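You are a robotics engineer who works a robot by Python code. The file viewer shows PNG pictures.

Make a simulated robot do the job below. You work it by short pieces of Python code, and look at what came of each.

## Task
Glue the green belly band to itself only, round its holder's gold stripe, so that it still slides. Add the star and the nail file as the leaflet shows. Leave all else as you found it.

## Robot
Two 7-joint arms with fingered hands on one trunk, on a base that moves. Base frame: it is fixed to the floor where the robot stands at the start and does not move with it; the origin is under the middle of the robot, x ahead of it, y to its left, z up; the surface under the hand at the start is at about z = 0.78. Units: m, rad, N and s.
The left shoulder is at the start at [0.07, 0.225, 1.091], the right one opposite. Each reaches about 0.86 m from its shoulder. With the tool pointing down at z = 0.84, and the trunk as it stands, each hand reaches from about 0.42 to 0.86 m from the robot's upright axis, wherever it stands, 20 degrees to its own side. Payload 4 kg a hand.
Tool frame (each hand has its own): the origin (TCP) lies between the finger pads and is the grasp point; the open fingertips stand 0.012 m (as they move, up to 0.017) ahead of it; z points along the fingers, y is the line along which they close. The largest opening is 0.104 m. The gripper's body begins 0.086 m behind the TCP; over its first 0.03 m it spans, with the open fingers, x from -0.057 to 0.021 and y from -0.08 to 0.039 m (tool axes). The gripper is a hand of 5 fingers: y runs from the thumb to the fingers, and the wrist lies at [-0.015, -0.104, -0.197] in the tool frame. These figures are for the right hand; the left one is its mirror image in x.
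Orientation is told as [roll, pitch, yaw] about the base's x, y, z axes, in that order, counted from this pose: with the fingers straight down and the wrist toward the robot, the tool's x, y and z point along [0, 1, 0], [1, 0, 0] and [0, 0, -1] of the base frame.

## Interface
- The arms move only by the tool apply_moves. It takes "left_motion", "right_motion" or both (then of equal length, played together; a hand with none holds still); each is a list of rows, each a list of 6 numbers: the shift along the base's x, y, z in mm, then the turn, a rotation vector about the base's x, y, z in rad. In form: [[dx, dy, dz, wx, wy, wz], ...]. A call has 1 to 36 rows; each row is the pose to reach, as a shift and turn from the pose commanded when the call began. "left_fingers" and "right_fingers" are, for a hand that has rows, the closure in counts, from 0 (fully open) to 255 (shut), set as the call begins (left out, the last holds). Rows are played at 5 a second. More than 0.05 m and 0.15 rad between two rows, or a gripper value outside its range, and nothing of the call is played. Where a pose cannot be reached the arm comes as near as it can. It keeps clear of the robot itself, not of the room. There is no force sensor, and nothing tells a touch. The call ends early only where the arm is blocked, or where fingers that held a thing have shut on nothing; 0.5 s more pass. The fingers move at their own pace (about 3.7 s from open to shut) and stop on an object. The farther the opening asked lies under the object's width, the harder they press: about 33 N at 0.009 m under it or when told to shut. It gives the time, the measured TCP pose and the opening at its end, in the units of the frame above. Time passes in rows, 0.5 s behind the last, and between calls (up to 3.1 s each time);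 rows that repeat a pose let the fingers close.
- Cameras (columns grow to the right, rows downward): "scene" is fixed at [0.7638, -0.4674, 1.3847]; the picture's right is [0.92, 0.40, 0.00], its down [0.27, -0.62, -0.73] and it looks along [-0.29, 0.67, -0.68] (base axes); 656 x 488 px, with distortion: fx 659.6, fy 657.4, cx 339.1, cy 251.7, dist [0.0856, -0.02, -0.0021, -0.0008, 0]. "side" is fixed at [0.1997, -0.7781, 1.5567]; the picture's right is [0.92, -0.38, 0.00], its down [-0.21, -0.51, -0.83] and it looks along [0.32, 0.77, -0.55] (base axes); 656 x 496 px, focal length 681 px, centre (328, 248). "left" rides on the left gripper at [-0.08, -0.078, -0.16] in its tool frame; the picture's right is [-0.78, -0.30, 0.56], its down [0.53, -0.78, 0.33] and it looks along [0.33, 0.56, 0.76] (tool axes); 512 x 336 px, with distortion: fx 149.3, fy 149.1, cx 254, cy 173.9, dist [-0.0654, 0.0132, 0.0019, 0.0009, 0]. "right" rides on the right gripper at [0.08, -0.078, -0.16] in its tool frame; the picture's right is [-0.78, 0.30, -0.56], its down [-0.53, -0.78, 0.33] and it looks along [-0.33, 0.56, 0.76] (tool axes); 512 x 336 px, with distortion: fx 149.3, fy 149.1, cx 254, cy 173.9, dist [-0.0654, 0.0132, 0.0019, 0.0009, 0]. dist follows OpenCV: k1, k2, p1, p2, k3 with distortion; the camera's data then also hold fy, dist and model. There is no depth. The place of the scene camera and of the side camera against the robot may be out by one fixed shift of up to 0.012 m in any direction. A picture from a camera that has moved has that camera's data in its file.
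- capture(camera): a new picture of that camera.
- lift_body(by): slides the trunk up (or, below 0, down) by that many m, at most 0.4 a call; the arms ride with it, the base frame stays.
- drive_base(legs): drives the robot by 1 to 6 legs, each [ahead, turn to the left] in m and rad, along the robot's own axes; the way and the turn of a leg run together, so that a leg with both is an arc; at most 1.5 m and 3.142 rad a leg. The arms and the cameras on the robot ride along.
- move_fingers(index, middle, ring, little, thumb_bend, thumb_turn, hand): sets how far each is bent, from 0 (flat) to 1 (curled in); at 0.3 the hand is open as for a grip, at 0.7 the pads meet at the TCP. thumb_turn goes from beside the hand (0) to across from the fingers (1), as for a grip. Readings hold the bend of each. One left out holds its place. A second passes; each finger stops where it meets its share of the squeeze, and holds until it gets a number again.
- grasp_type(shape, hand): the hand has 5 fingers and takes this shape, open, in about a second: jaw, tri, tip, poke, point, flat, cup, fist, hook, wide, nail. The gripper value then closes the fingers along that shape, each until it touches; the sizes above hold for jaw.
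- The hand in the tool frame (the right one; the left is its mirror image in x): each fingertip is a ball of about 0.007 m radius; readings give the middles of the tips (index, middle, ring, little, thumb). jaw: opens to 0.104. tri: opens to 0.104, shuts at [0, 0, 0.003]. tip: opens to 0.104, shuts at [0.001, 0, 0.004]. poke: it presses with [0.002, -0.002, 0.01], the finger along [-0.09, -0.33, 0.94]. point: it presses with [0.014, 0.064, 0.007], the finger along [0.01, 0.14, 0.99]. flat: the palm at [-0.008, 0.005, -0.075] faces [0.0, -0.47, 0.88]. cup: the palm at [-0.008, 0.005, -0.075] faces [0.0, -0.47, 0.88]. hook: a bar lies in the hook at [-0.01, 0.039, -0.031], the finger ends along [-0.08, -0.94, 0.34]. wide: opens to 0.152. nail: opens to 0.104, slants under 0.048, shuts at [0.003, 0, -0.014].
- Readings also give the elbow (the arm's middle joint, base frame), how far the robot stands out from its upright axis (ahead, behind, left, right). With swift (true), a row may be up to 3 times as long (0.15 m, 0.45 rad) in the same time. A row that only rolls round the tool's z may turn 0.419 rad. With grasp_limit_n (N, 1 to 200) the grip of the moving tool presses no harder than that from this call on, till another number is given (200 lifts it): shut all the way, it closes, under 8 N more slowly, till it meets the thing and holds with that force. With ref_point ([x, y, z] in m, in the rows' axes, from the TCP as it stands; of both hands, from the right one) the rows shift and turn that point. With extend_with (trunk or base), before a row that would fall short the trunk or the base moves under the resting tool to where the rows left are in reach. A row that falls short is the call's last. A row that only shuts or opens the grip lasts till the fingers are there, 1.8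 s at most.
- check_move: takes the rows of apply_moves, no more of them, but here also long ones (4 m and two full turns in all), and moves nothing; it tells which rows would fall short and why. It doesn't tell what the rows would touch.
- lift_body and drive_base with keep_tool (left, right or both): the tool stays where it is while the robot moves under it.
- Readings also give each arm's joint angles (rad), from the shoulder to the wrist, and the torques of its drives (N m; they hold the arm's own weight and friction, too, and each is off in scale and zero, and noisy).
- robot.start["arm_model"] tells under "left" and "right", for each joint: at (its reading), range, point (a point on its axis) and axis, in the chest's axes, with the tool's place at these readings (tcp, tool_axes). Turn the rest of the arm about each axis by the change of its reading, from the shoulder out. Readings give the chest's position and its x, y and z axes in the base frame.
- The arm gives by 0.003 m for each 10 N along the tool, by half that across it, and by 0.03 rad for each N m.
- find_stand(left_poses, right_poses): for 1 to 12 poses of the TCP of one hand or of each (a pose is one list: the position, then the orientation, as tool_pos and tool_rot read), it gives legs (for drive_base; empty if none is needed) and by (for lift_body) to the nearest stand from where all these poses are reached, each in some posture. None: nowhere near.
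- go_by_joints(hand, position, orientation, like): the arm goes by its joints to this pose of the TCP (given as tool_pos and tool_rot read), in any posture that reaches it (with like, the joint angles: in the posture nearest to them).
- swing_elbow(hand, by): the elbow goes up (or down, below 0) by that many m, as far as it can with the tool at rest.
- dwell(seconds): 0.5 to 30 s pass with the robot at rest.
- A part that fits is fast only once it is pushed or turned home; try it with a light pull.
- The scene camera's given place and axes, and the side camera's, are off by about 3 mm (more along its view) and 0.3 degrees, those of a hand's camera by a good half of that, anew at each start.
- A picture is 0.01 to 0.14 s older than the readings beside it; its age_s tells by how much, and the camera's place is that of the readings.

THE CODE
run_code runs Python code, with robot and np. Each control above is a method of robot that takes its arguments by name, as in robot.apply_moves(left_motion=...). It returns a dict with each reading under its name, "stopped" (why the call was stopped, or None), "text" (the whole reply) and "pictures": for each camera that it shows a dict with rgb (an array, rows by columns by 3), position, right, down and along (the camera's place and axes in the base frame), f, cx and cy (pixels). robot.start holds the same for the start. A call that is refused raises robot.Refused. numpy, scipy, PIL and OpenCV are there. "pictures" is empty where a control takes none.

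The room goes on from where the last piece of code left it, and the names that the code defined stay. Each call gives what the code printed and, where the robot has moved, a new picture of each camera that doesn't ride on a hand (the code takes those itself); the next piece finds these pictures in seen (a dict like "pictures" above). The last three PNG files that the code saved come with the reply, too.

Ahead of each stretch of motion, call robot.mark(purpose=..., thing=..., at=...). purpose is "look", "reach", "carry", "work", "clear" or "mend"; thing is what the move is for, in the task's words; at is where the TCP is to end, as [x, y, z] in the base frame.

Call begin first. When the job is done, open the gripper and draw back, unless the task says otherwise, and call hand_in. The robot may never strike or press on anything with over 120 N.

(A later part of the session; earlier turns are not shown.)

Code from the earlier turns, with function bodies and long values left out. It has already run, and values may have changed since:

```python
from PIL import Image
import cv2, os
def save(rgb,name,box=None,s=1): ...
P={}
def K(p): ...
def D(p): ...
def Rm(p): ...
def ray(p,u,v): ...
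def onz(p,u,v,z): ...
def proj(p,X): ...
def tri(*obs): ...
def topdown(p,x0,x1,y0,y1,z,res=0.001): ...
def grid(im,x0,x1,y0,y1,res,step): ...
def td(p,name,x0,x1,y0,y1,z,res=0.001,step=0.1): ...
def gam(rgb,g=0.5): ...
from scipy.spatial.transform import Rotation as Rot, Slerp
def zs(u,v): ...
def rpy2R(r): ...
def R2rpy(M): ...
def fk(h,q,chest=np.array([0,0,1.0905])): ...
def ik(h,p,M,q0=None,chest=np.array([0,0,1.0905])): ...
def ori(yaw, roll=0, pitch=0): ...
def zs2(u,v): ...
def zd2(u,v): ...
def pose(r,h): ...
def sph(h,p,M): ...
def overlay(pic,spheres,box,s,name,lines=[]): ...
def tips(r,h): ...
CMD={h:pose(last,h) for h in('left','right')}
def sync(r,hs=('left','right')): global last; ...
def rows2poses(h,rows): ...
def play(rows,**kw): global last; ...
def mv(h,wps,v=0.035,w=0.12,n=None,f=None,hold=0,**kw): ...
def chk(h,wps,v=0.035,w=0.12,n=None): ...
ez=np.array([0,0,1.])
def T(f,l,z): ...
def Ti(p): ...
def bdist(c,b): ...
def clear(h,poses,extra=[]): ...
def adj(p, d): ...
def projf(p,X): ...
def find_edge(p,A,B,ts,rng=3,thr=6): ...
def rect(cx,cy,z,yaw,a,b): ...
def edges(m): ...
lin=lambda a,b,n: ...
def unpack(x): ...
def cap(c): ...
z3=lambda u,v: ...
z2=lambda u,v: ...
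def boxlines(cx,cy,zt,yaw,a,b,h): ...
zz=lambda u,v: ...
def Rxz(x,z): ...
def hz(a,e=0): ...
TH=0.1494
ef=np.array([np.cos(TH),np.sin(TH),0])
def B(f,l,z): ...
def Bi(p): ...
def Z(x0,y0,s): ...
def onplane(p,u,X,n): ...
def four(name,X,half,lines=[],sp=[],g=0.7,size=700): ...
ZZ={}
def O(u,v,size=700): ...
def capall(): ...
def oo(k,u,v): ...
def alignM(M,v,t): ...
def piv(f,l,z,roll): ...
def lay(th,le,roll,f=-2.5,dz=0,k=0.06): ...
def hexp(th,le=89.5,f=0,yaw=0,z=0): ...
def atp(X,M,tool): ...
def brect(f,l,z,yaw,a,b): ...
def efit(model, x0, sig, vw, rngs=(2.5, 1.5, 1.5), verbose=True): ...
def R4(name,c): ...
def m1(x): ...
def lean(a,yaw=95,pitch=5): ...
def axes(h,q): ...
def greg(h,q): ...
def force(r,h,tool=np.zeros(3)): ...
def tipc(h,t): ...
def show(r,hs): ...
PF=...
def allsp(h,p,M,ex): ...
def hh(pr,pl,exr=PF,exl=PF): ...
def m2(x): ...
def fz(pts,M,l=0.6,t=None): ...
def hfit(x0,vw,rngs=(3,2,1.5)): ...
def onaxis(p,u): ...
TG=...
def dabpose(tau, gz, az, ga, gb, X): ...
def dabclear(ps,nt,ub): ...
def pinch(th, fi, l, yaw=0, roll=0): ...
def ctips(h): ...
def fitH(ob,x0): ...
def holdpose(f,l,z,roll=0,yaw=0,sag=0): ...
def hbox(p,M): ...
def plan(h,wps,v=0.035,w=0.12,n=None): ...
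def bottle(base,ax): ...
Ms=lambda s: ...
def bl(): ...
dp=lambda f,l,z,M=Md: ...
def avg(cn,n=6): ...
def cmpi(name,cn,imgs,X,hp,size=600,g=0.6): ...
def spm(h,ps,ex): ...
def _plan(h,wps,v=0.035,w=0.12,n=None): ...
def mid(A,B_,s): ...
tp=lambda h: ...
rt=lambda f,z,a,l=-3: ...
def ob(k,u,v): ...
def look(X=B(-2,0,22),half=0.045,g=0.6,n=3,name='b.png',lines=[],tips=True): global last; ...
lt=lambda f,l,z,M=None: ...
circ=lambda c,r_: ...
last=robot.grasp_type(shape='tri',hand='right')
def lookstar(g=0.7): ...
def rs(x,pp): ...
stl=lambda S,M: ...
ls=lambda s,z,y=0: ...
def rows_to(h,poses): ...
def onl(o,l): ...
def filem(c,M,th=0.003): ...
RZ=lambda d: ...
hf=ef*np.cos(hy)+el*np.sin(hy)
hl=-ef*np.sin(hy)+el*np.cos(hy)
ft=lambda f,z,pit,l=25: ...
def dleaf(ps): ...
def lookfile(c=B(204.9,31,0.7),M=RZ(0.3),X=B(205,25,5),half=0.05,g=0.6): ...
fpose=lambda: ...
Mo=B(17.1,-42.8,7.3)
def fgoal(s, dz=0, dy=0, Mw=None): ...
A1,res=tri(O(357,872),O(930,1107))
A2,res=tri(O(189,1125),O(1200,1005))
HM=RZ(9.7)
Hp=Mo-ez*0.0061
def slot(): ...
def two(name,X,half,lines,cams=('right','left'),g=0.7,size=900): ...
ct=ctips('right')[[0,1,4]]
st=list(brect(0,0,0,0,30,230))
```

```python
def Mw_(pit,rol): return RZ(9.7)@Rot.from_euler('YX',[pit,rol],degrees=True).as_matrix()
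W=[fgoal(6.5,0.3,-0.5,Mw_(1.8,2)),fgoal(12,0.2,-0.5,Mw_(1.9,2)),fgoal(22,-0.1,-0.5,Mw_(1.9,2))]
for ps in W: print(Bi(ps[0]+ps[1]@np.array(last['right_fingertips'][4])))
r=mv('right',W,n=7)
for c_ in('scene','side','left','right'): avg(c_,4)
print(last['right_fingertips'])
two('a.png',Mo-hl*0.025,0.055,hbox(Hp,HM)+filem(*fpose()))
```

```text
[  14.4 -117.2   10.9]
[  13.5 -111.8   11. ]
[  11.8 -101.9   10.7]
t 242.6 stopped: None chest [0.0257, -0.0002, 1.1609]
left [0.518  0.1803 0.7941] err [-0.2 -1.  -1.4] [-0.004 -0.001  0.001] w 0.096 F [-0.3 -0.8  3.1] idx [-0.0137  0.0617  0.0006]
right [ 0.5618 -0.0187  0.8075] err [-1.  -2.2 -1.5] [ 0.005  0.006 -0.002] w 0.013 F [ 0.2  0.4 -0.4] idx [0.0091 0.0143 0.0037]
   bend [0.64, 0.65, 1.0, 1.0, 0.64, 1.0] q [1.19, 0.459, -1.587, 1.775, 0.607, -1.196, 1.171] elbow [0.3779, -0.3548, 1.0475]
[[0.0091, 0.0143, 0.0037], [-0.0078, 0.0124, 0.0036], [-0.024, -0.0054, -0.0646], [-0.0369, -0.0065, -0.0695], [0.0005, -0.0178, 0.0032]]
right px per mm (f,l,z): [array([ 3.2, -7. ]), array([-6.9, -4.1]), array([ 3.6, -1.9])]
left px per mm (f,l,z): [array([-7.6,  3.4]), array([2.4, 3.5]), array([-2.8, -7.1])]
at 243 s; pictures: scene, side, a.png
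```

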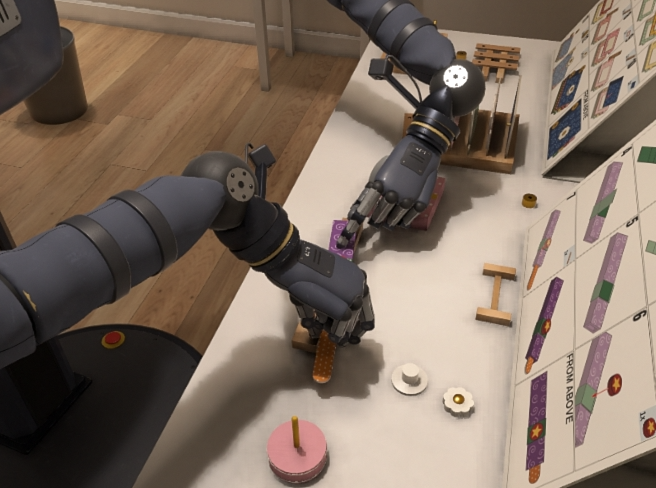

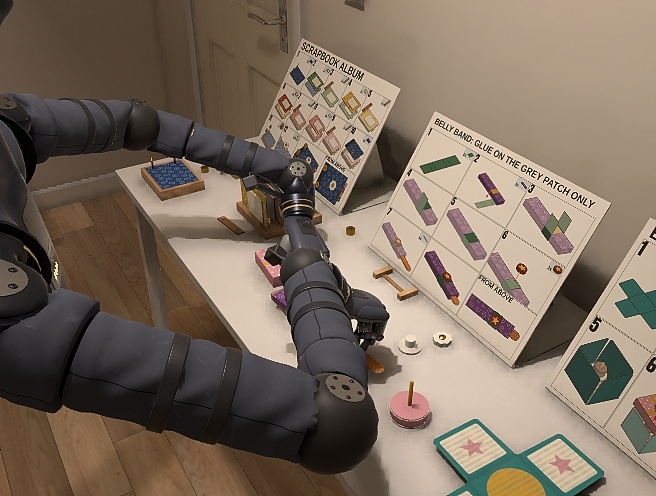

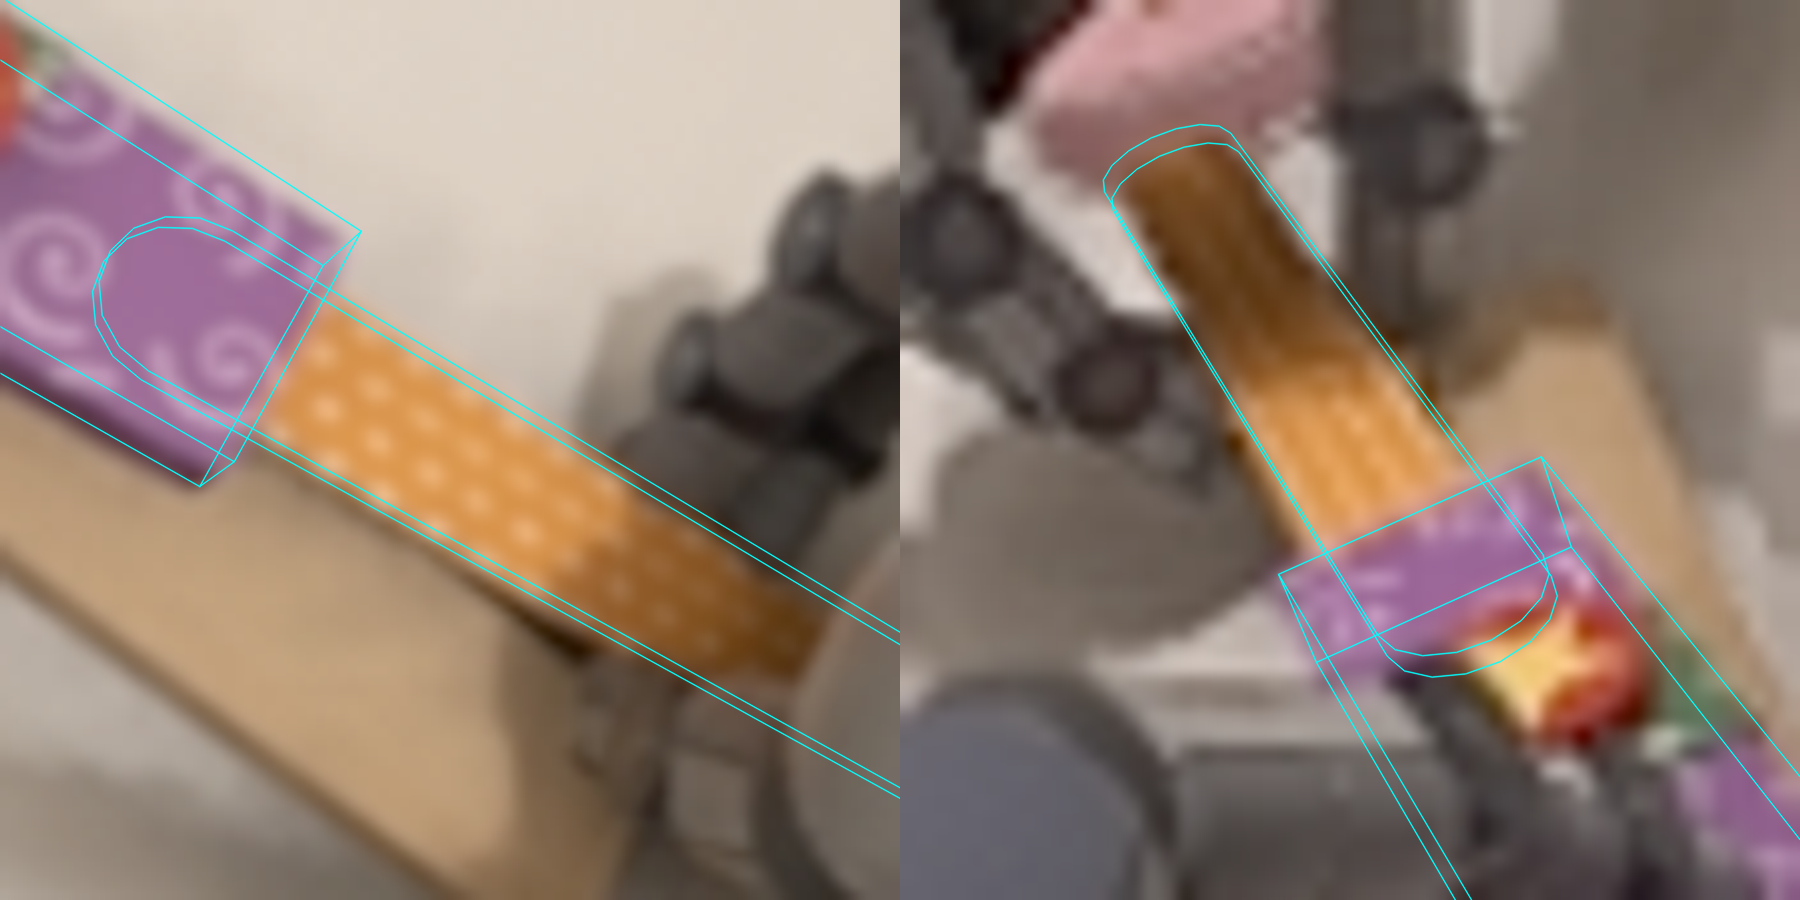

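```python
r=mv('right',[fgoal(55,-0.8,-0.3,Mw_(1.6,2))],n=8)
for c_ in('scene','side','left','right'): avg(c_,4)
print(last['right_fingertips'])
two('a.png',Mo-hl*0.02,0.055,hbox(Hp,HM)+filem(*fpose()))
```

```text
t 244.5 stopped: None chest [0.026, 0.0014, 1.1599]
left [0.518  0.1805 0.7939] err [-0.1 -0.8 -1.6] [-0.004 -0.001  0.001] w 0.0 F [-0.  -0.2  3. ] idx [-0.0132  0.0624  0.    ]
right [0.5521 0.0134 0.8052] err [-0.4 -1.6 -2.7] [ 0.     0.004 -0.002] w 0.013 F [0.1 0.1 0. ] idx [0.0091 0.0143 0.0037]
   bend [0.64, 0.65, 1.0, 1.0, 0.64, 1.0] q [1.194, 0.374, -1.6, 1.756, 0.593, -1.241, 1.222] elbow [0.3902, -0.3272, 1.0408]
[[0.0091, 0.0143, 0.0037], [-0.0081, 0.0131, 0.0053], [-0.024, -0.0054, -0.0646], [-0.0369, -0.0065, -0.0695], [0.0005, -0.0178, 0.0032]]
right px per mm (f,l,z): [array([ 2.7, -7.3]), array([-6.6, -3.9]), array([ 4.4, -1.4])]
left px per mm (f,l,z): [array([-7.4,  3.3]), array([2.4, 3.5]), array([-2.7, -6.9])]
at 245 s; pictures: scene, side, a.png
```

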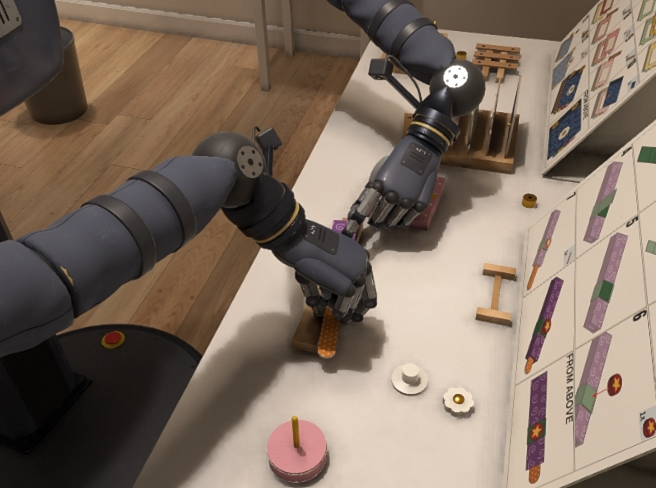

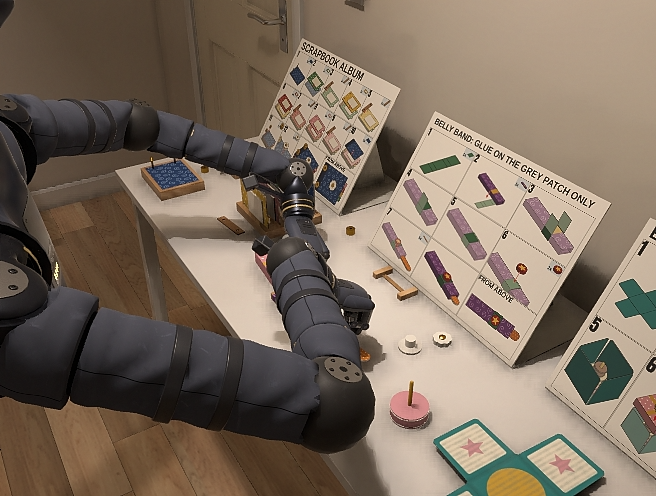

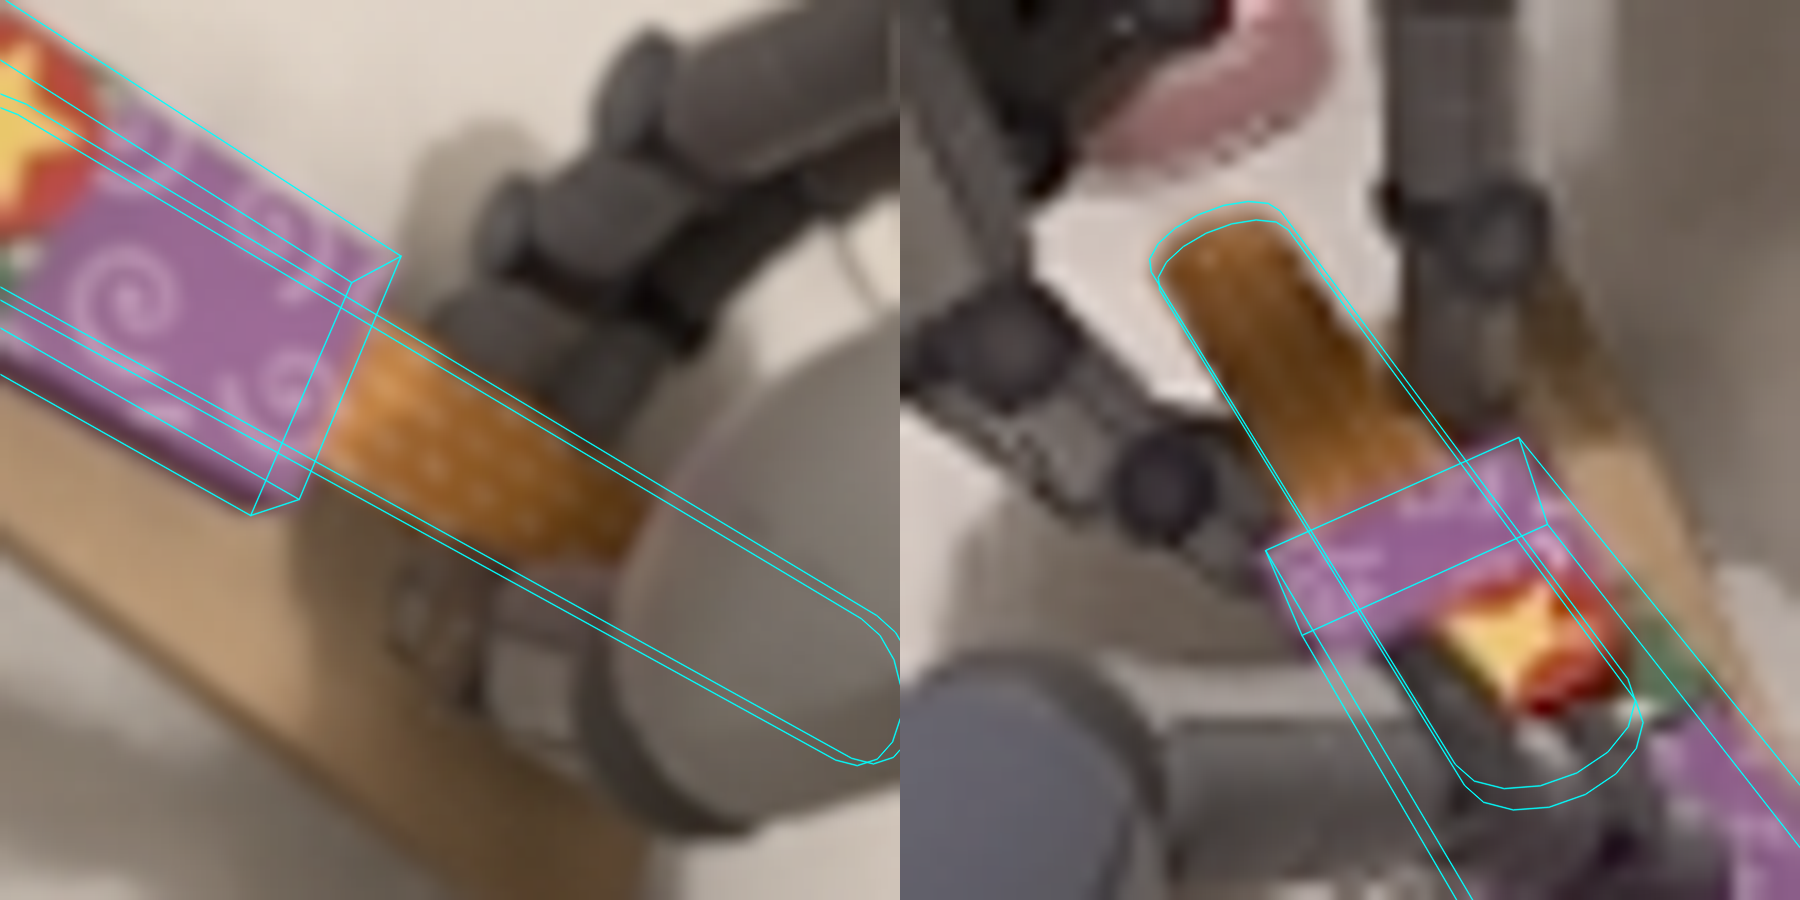

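```python
r=mv('right',[CMD['right'][0]],n=1,f=255*(1-0.029/0.104),grasp_limit_n=200)
TI=np.array([0.0087,last['right_fingertips'][0][1],0.004]);print(last['right_fingertips'])
pi_=lambda s,y,z,pit=9:atp(Mo+hl*s/1000+hf*y/1000+ez*(z-7.3)/1000,ori(np.degrees(TH)+9.7,0,pit),TI)
c=CMD['right'][0]+CMD['right'][1]@TI-Mo;y0=c@hf*1000;print(c@hl*1000,y0,c[2]*1000+7.3)
assert y0>19
W=[pi_(-60,y0,10.5,2),pi_(-100,18,8,6),pi_(-109,6,5.5,8.5),pi_(-108,0,4.5)]
rows=plan('right',W,n=9);print([Bi(ps[0]+ps[1]@np.array(last['right_fingertips'][4])) for ps in rows2poses('right',rows)])
robot.mark(purpose='reach',thing='free end of the nail file',at=W[-1][0].tolist())
r=play({'right':rows})
for c_ in('scene','side','left','right'): avg(c_,4)
ct=ctips('right')[[0,1,4]];print([Bi(x) for x in ct])
fm=lambda s,pit:filem(Mo+Mw_(pit,0)@np.array([(s-75)/1000,0,0.0002]),Mw_(pit,0))
four('a.png',Mo-hl*0.07,0.07,lines=fm(55,-2.6)+[st],sp=[(x,0.007) for x in ct],g=0.6)
```

```text
t 246.0 stopped: None chest [0.0259, 0.0013, 1.1599]
left [0.5179 0.1804 0.794 ] err [-0.2 -0.9 -1.5] [-0.004 -0.001  0.001] w 0.096 F [-0.3 -0.5  3.2] idx [-0.0132  0.0624  0.    ]
right [0.5521 0.0132 0.8053] err [-0.5 -1.8 -2.6] [ 0.     0.004 -0.002] w 0.0277 F [-0.   0.   0.1] idx [0.0089 0.0218 0.0043]
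   bend [0.58, 0.58, 0.96, 0.97, 0.59, 1.0] q [1.194, 0.375, -1.6, 1.756, 0.593, -1.241, 1.222] elbow [0.3902, -0.3272, 1.0408]
[[0.0089, 0.0218, 0.0043], [-0.0078, 0.0227, 0.0054], [-0.0256, -0.0061, -0.0561], [-0.0358, -0.0089, -0.0631], [0.0001, -0.0222, 0.0026]]
-16.71665147763335 23.296821021479552 7.551534913601747
[array([  1.9, -75.3,  10.3]), array([  4.5, -87.5,  11.7]), array([   6.9, -101.5,   12.9]), array([   8.5, -115.6,   13.5]), array([  10. , -130.3,   13.7]), array([  10.8, -144.8,   13.9]), array([   8.6, -158. ,   14. ]), array([  -1.1, -165.2,   13.3]), array([  -5.9, -165. ,   12.8])]
t 248.3 stopped: None chest [0.027, -0.0006, 1.1607]
left [0.5166 0.1796 0.7938] err [-1.7 -1.5 -1.7] [-0.003 -0.001  0.001] w 0.096 F [-0.4 -0.8  2.3] idx [-0.0126  0.0632 -0.0012]
right [ 0.5608 -0.0823  0.8062] err [ 0.5 -3.4 -1.5] [ 0.003 -0.001 -0.001] w 0.0277 F [-0.1  0.   0.4] idx [0.0089 0.0218 0.0043]
   bend [0.58, 0.58, 0.95, 0.96, 0.59, 1.0] q [1.229, 0.602, -1.574, 1.766, 0.848, -1.134, 0.986] elbow [0.3635, -0.3944, 1.0655]
[array([  35.2, -149.1,    4.2]), array([  38.7, -165.4,    3. ]), array([  -5.9, -165. ,   12.8])]
at 248 s; pictures: scene, side, a.png
```

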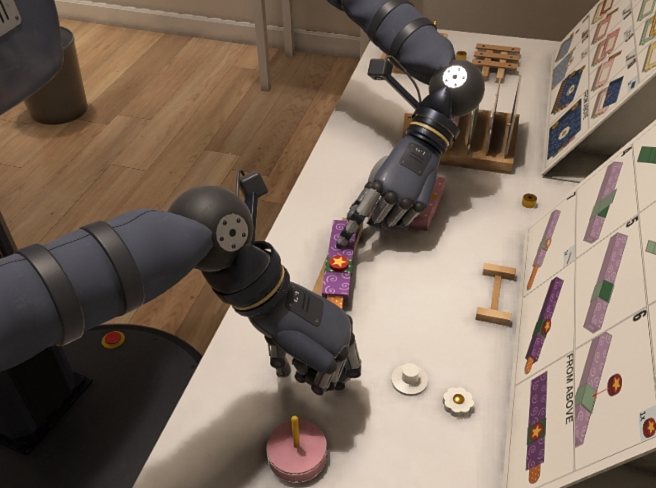

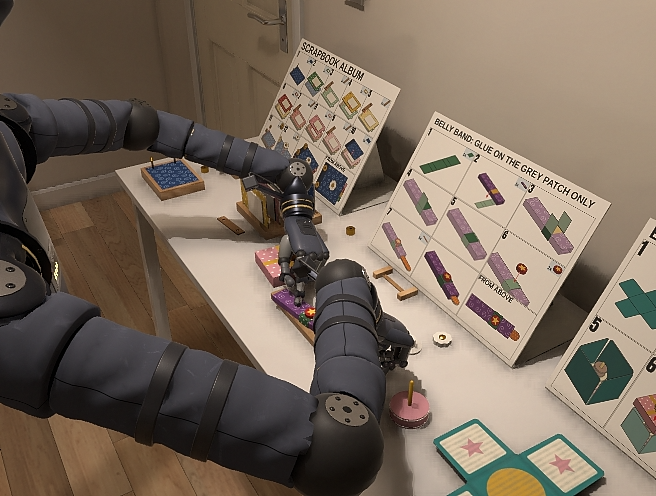

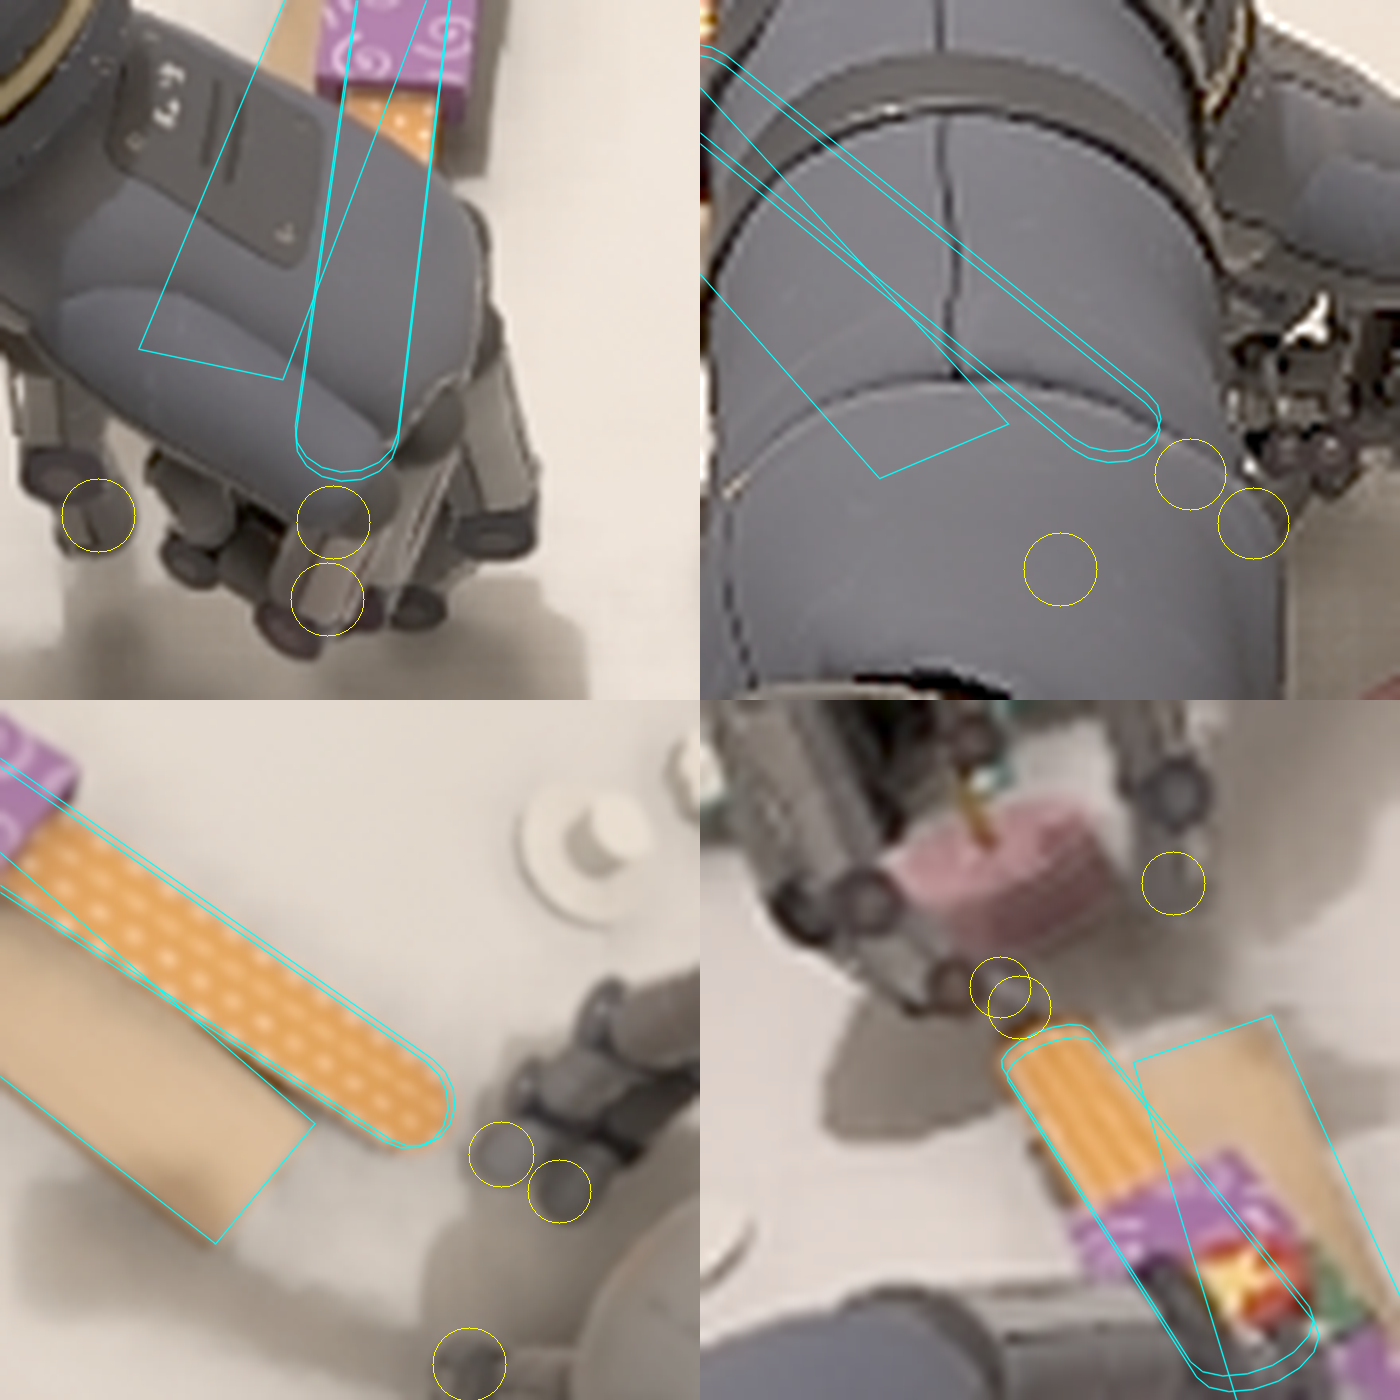

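```python
W=[pi_(-101,-0.6,3.6),pi_(-70,-0.3,5.3),pi_(-31,0,6.5)]
robot.mark(purpose='work',thing='nail file into the holder',at=W[-1][0].tolist())
r=mv('right',W,n=13)
for c_ in('scene','side','left','right'): avg(c_,4)
ct=ctips('right')[[0,1,4]];print([Bi(x) for x in ct])
four('a.png',Mo-hl*0.01,0.05,lines=fm(126,0)+hbox(Hp,HM)[:1],sp=[(x,0.007) for x in ct],g=0.6)
```

```text
t 251.3 stopped: None chest [0.0274, -0.0003, 1.1597]
left [0.517  0.1801 0.7942] err [-1.2 -1.1 -1.3] [-0.003 -0.001  0.003] w 0.0 F [0.4 0.  2.9] idx [-0.014   0.0627 -0.0003]
right [ 0.5368 -0.0069  0.8077] err [ 1.  -1.1 -2. ] [ 0.003 -0.001 -0.001] w 0.0277 F [-0.3  0.   0.7] idx [0.0089 0.0218 0.0043]
   bend [0.58, 0.58, 0.95, 0.96, 0.59, 1.0] q [1.227, 0.421, -1.587, 1.756, 0.791, -1.243, 1.131] elbow [0.389, -0.3403, 1.0569]
[array([ 22.2, -73.2,   6.2]), array([ 25.8, -89.5,   5. ]), array([-18.8, -89.1,  14.8])]
at 251 s; pictures: scene, side, a.png
```

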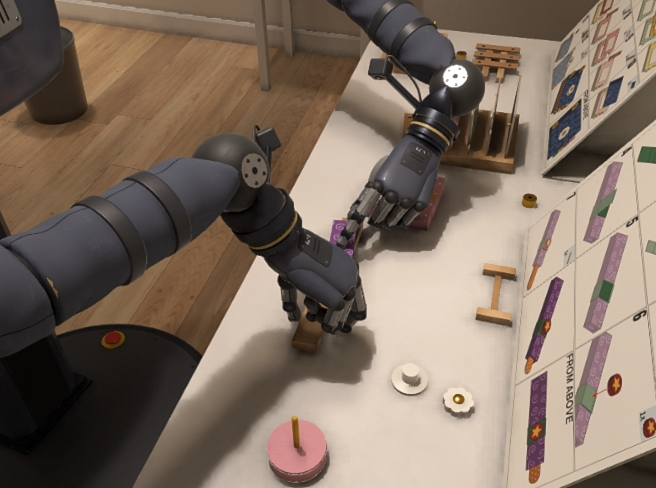

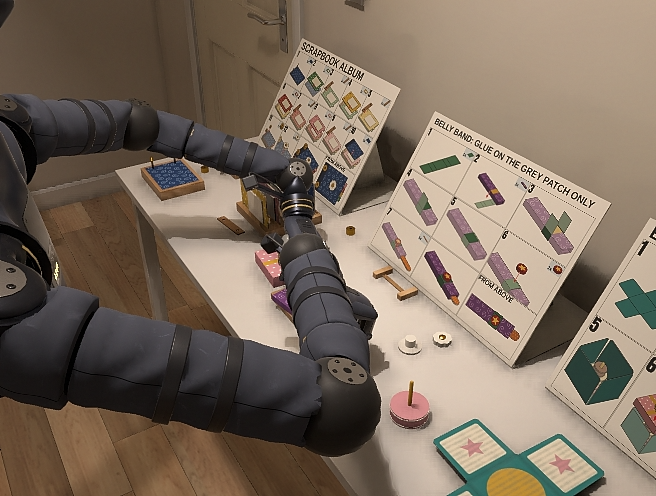

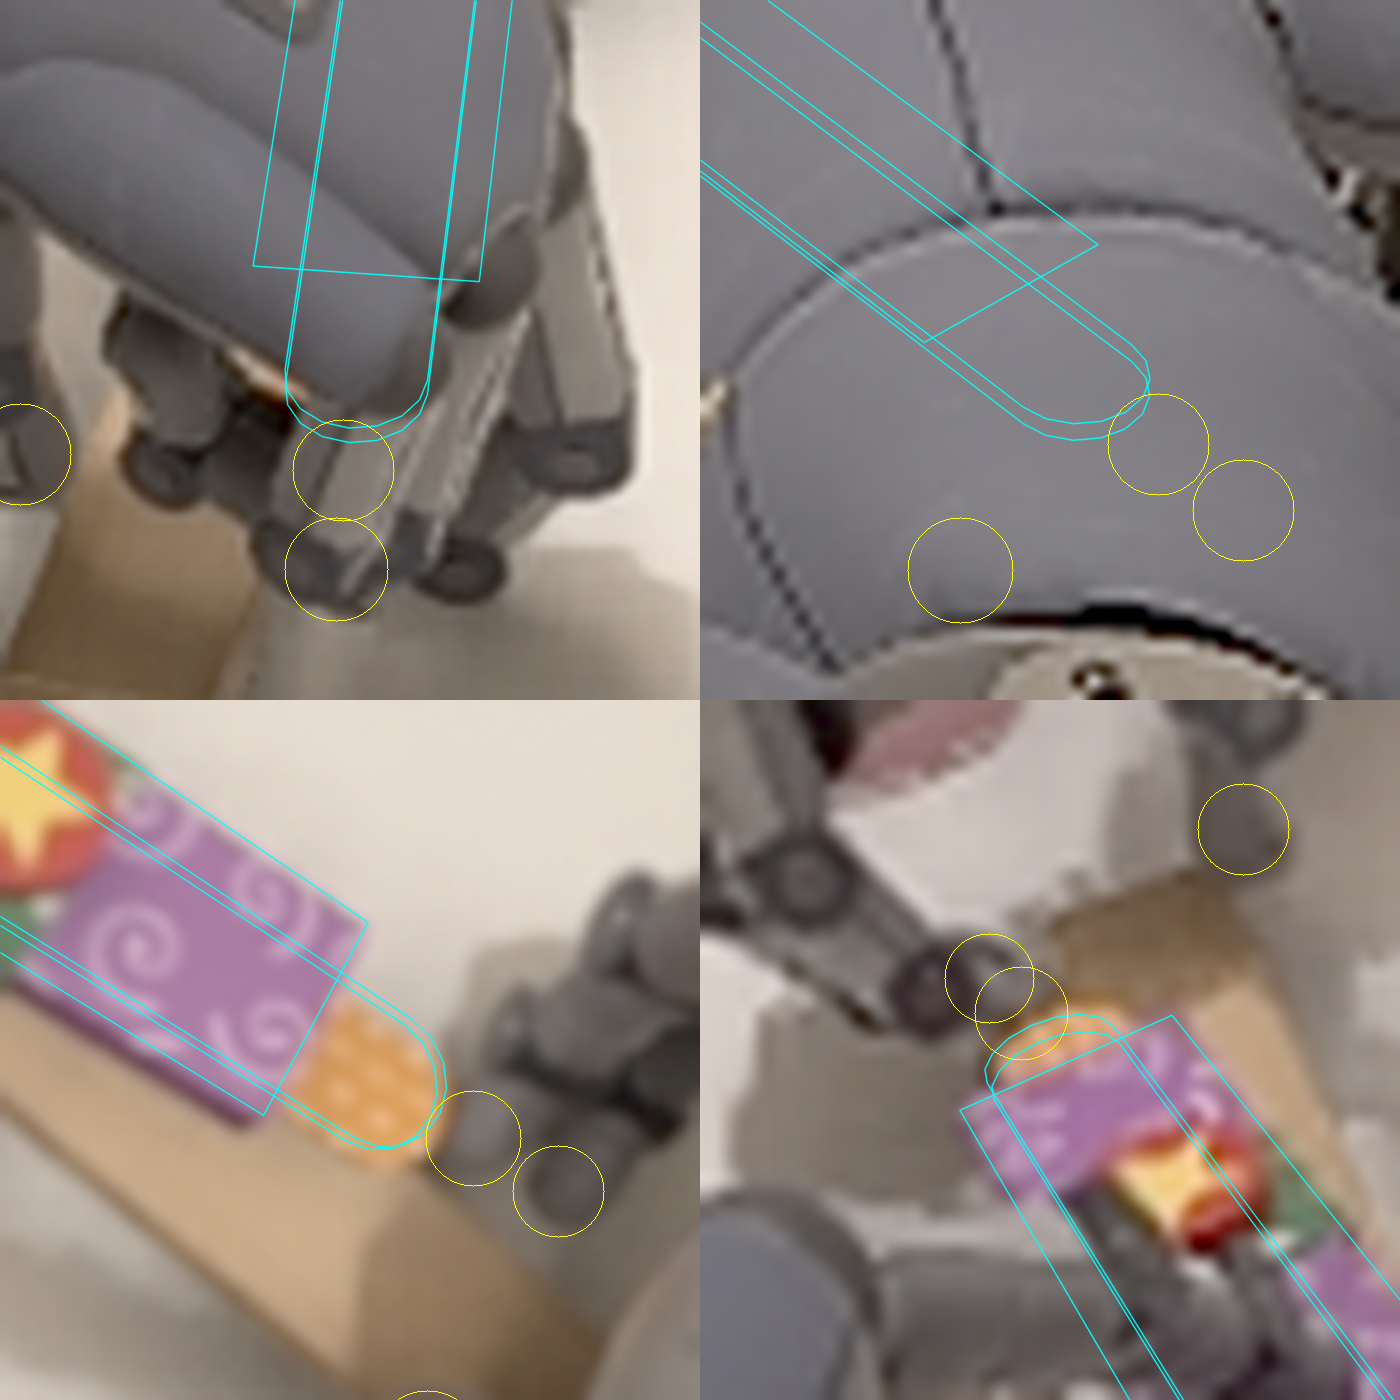

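```python
r=mv('right',[pi_(-26.5,-0.5,6.3)],n=3)
for c_ in('scene','side','left','right'): avg(c_,4)
two('a.png',Mo-hl*0.005,0.04,fm(128,0)[:1]+hbox(Hp,HM)[:1])
```

```text
t 252.4 stopped: None chest [0.0274, -0.0004, 1.1597]
left [0.5166 0.1798 0.794 ] err [-1.6 -1.3 -1.5] [-0.003 -0.001  0.   ] w 0.0961 F [-0.4 -0.3  2.7] idx [-0.0129  0.0631 -0.0014]
right [ 0.5357 -0.0041  0.8069] err [ 1.6 -2.5 -2.6] [ 0.002  0.001 -0.002] w 0.0277 F [-0.  -1.1  0.6] idx [0.0089 0.0218 0.0043]
   bend [0.58, 0.58, 0.95, 0.96, 0.59, 1.0] q [1.223, 0.412, -1.587, 1.758, 0.785, -1.25, 1.14] elbow [0.3886, -0.3385, 1.0556]
right px per mm (f,l,z): [array([ 4.9, -9.4]), array([-9.4, -6. ]), array([ 4.5, -2.3])]
left px per mm (f,l,z): [array([-10.4,   4.7]), array([3.4, 5. ]), array([-3.7, -9.4])]
at 252 s; pictures: scene, side, a.png
```

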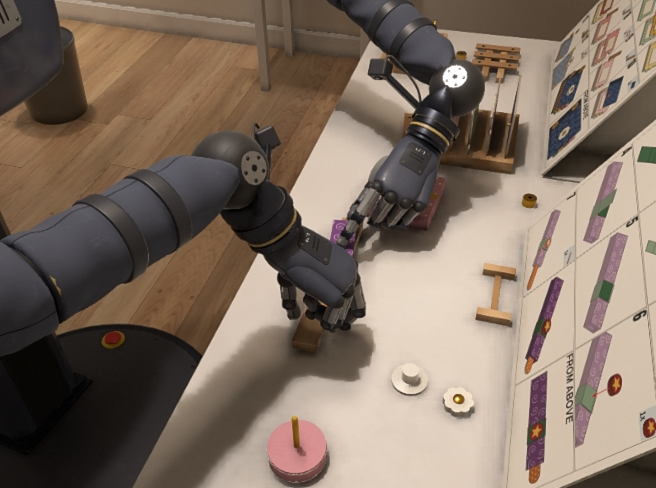

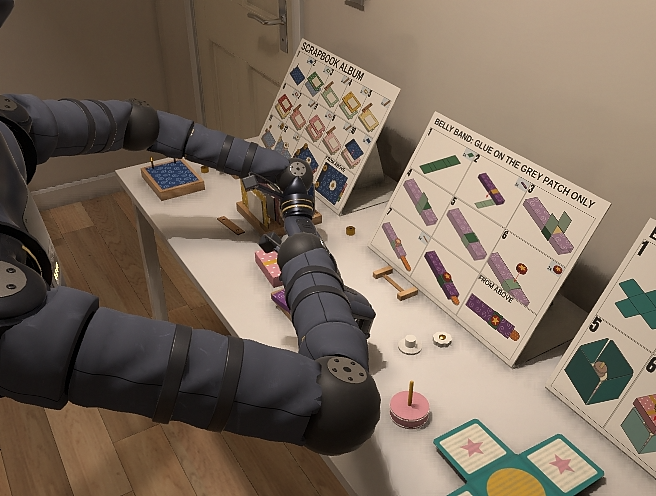

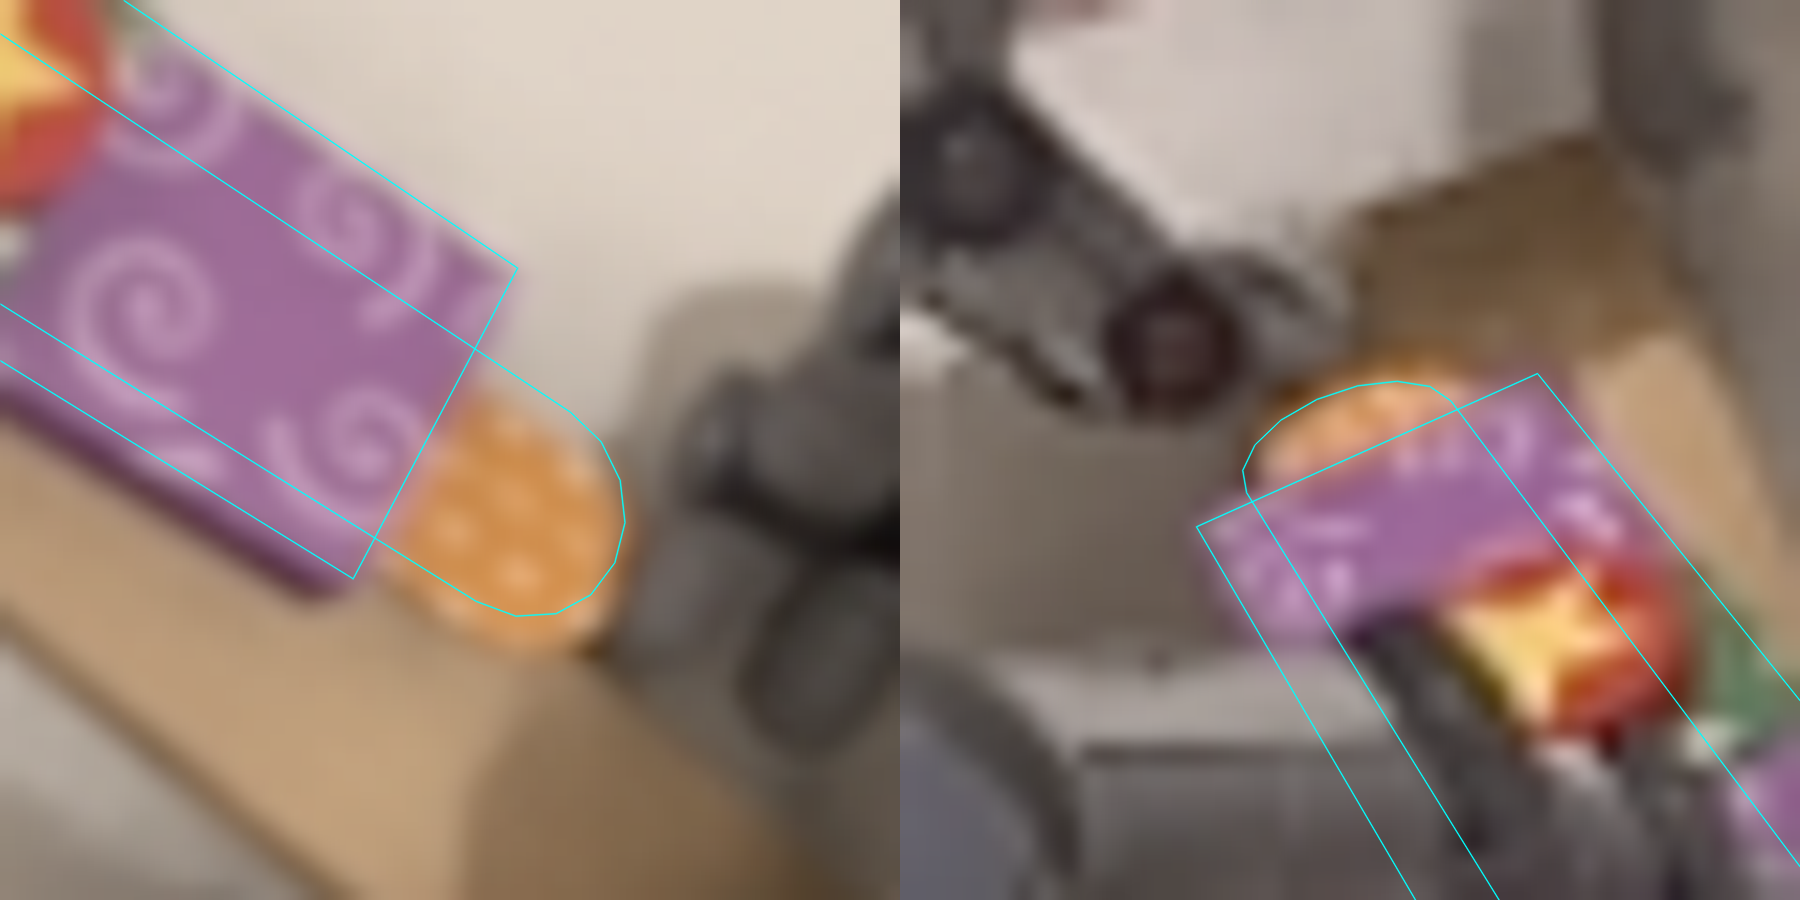

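```python
r=mv('right',[pi_(-25.3,-0.8,6.3)],n=2)
for c_ in('scene','side','left','right'): avg(c_,4)
two('a.png',Mo-hl*0.005,0.04,fm(128,0)[:1]+hbox(Hp,HM)[:1])
```

```text
t 253.1 stopped: None chest [0.0275, -0.0004, 1.1597]
left [0.5168 0.1797 0.7943] err [-1.4 -1.4 -1.2] [-0.005 -0.001  0.002] w 0.0961 F [ 0.1 -0.1  3.2] idx [-0.0135  0.0623  0.0005]
right [ 0.5345 -0.0036  0.8076] err [ 0.9 -3.  -1.9] [ 0.002  0.001 -0.002] w 0.0294 F [ 0.  -1.7  0.8] idx [0.009  0.0207 0.0026]
   bend [0.6, 0.59, 0.95, 0.96, 0.59, 1.0] q [1.223, 0.41, -1.587, 1.758, 0.785, -1.251, 1.141] elbow [0.389, -0.3376, 1.0529]
right px per mm (f,l,z): [array([ 4.9, -9.4]), array([-9.3, -6.1]), array([ 4.7, -2.3])]
left px per mm (f,l,z): [array([-10.4,   4.7]), array([3.4, 5. ]), array([-3.6, -9.4])]
at 253 s; pictures: scene, side, a.png
```

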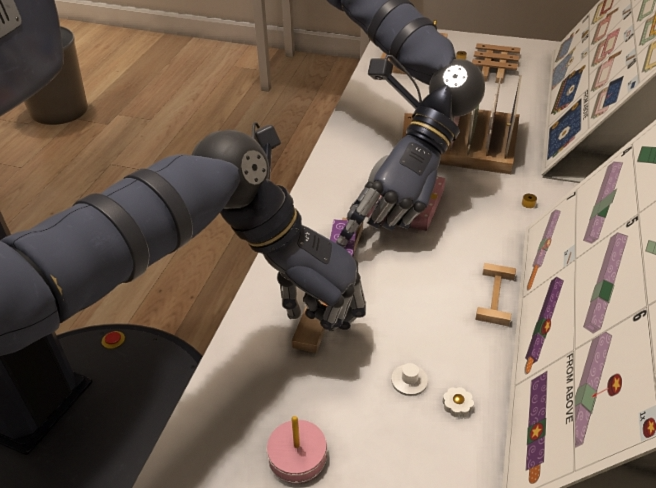

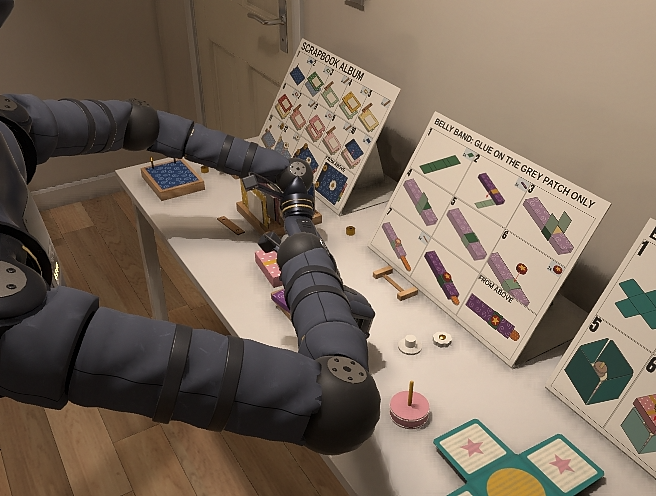

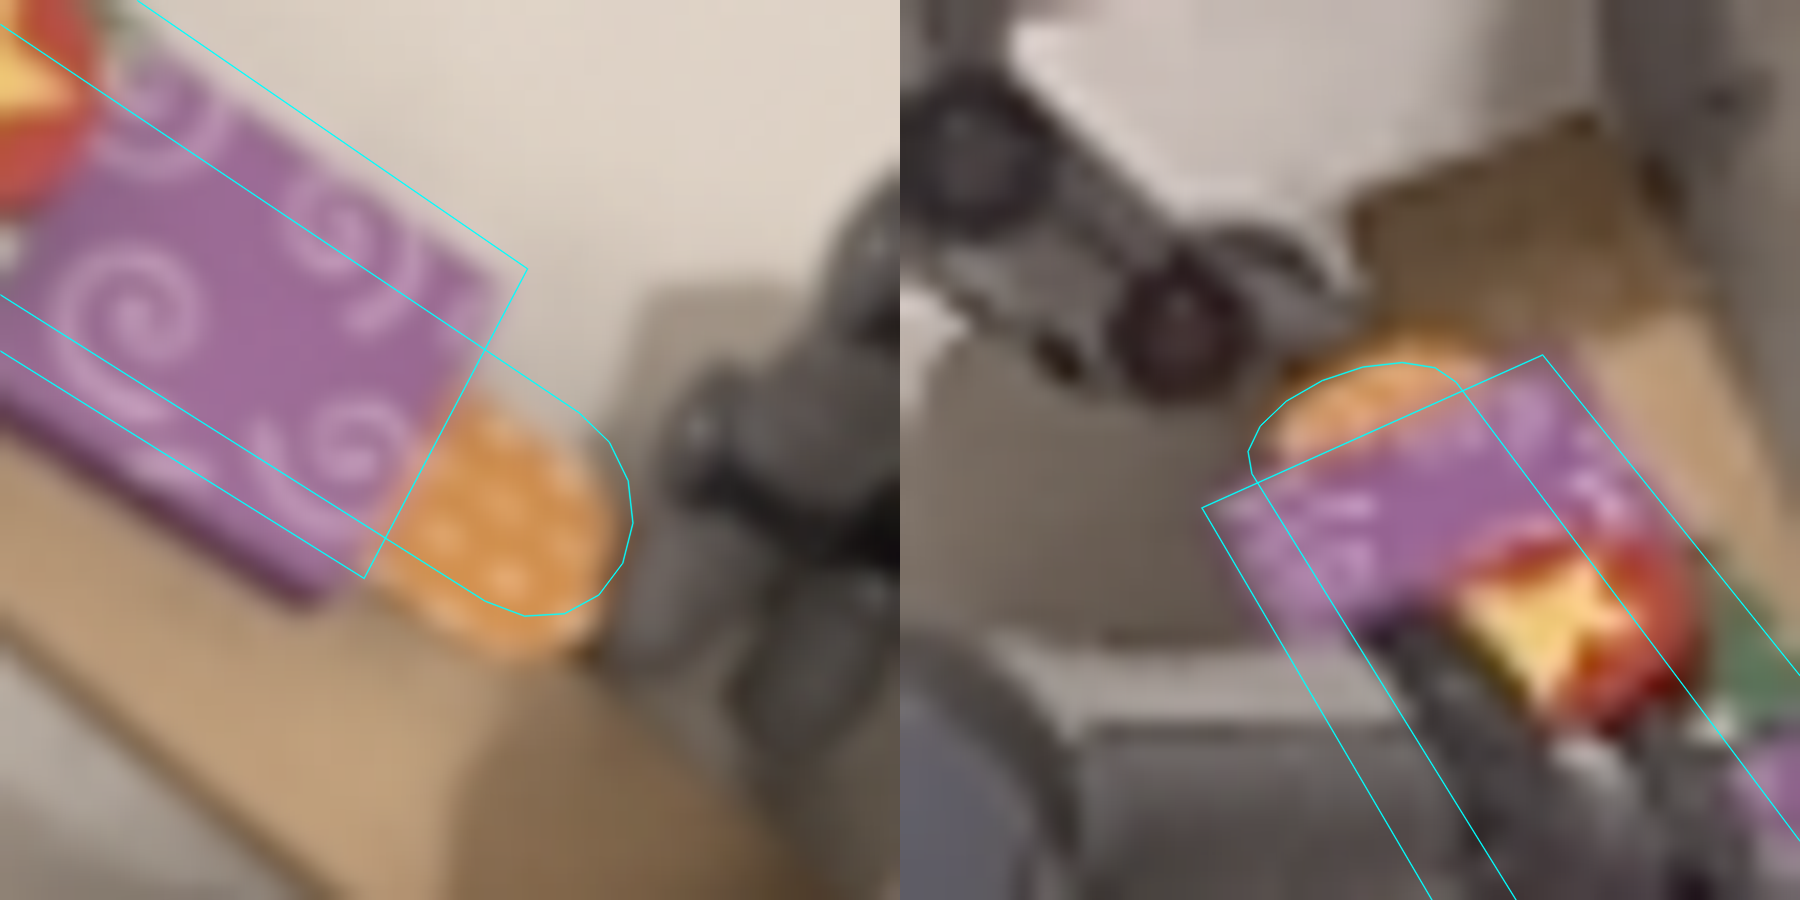

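```python
p,M=CMD['right']
WR=[p-hl*0.02+ez*0.008,p-hl*0.05+ez*0.07-ef*0.02,(np.array([0.46,-0.22,0.96]),ori(10,0,-10))]
rr=plan('right',WR,n=15)
pl0,Ml0=CMD['left']
zs=[0,0,1,3,6,10,16,24,34,44,54,62,67,70,70]
rl=np.array([[-(max(0,z-16))*0.3,max(0,z-16)*0.3,z,0,0,0] for z in zs],float)
print({k:float(v[0]) for k,v in clear('left',rows2poses('left',rl),PF).items()})
cand=B(34,-244,53);dmin=min(np.linalg.norm(c-cand)-r_ for ps in rows2poses('right',rr) for c,r_ in allsp('right',*ps,TG));print(dmin);assert dmin>0.03
robot.mark(purpose='clear',thing='holder with band, star and nail file',at=WR[-1][0].tolist())
r=play({'right':rr,'left':rl})
for c_ in('scene','side','left','right'): avg(c_,6)
four('a.png',B(8,10,10),0.085,g=0.8)
```

```text
{'lf': 0.1407, 'sb': 0.1562, 'rack': 0.0399, 'lid': 0.0105}
0.08770825711942135
t 256.6 stopped: None chest [0.0279, -0.0002, 1.1599]
left [0.5019 0.1967 0.8622] err [-0.  -0.8 -3.3] [ 0.001 -0.001  0.001] w 0.0961 F [-0.3 -0.5 -0.4] idx [-0.0135  0.0623  0.0005]
   bend [0.29, 1.0, 1.0, 1.0, 0.98, 0.87] q [1.216, 0.913, -1.484, 1.407, 2.347, -1.251, -1.063] elbow [0.2997, 0.4736, 1.0819]
right [ 0.4627 -0.2231  0.959 ] err [ 2.2 -3.5 -1. ] [0.001 0.003 0.001] w 0.0283 F [-0.   0.4  0.2] idx [0.0094 0.0225 0.0043]
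   bend [0.58, 0.59, 0.95, 0.96, 0.59, 1.0] q [1.319, 1.328, -1.414, 2.512, 0.733, -1.164, 1.162] elbow [0.192, -0.5426, 1.1385]
at 257 s; pictures: scene, side, a.png
```

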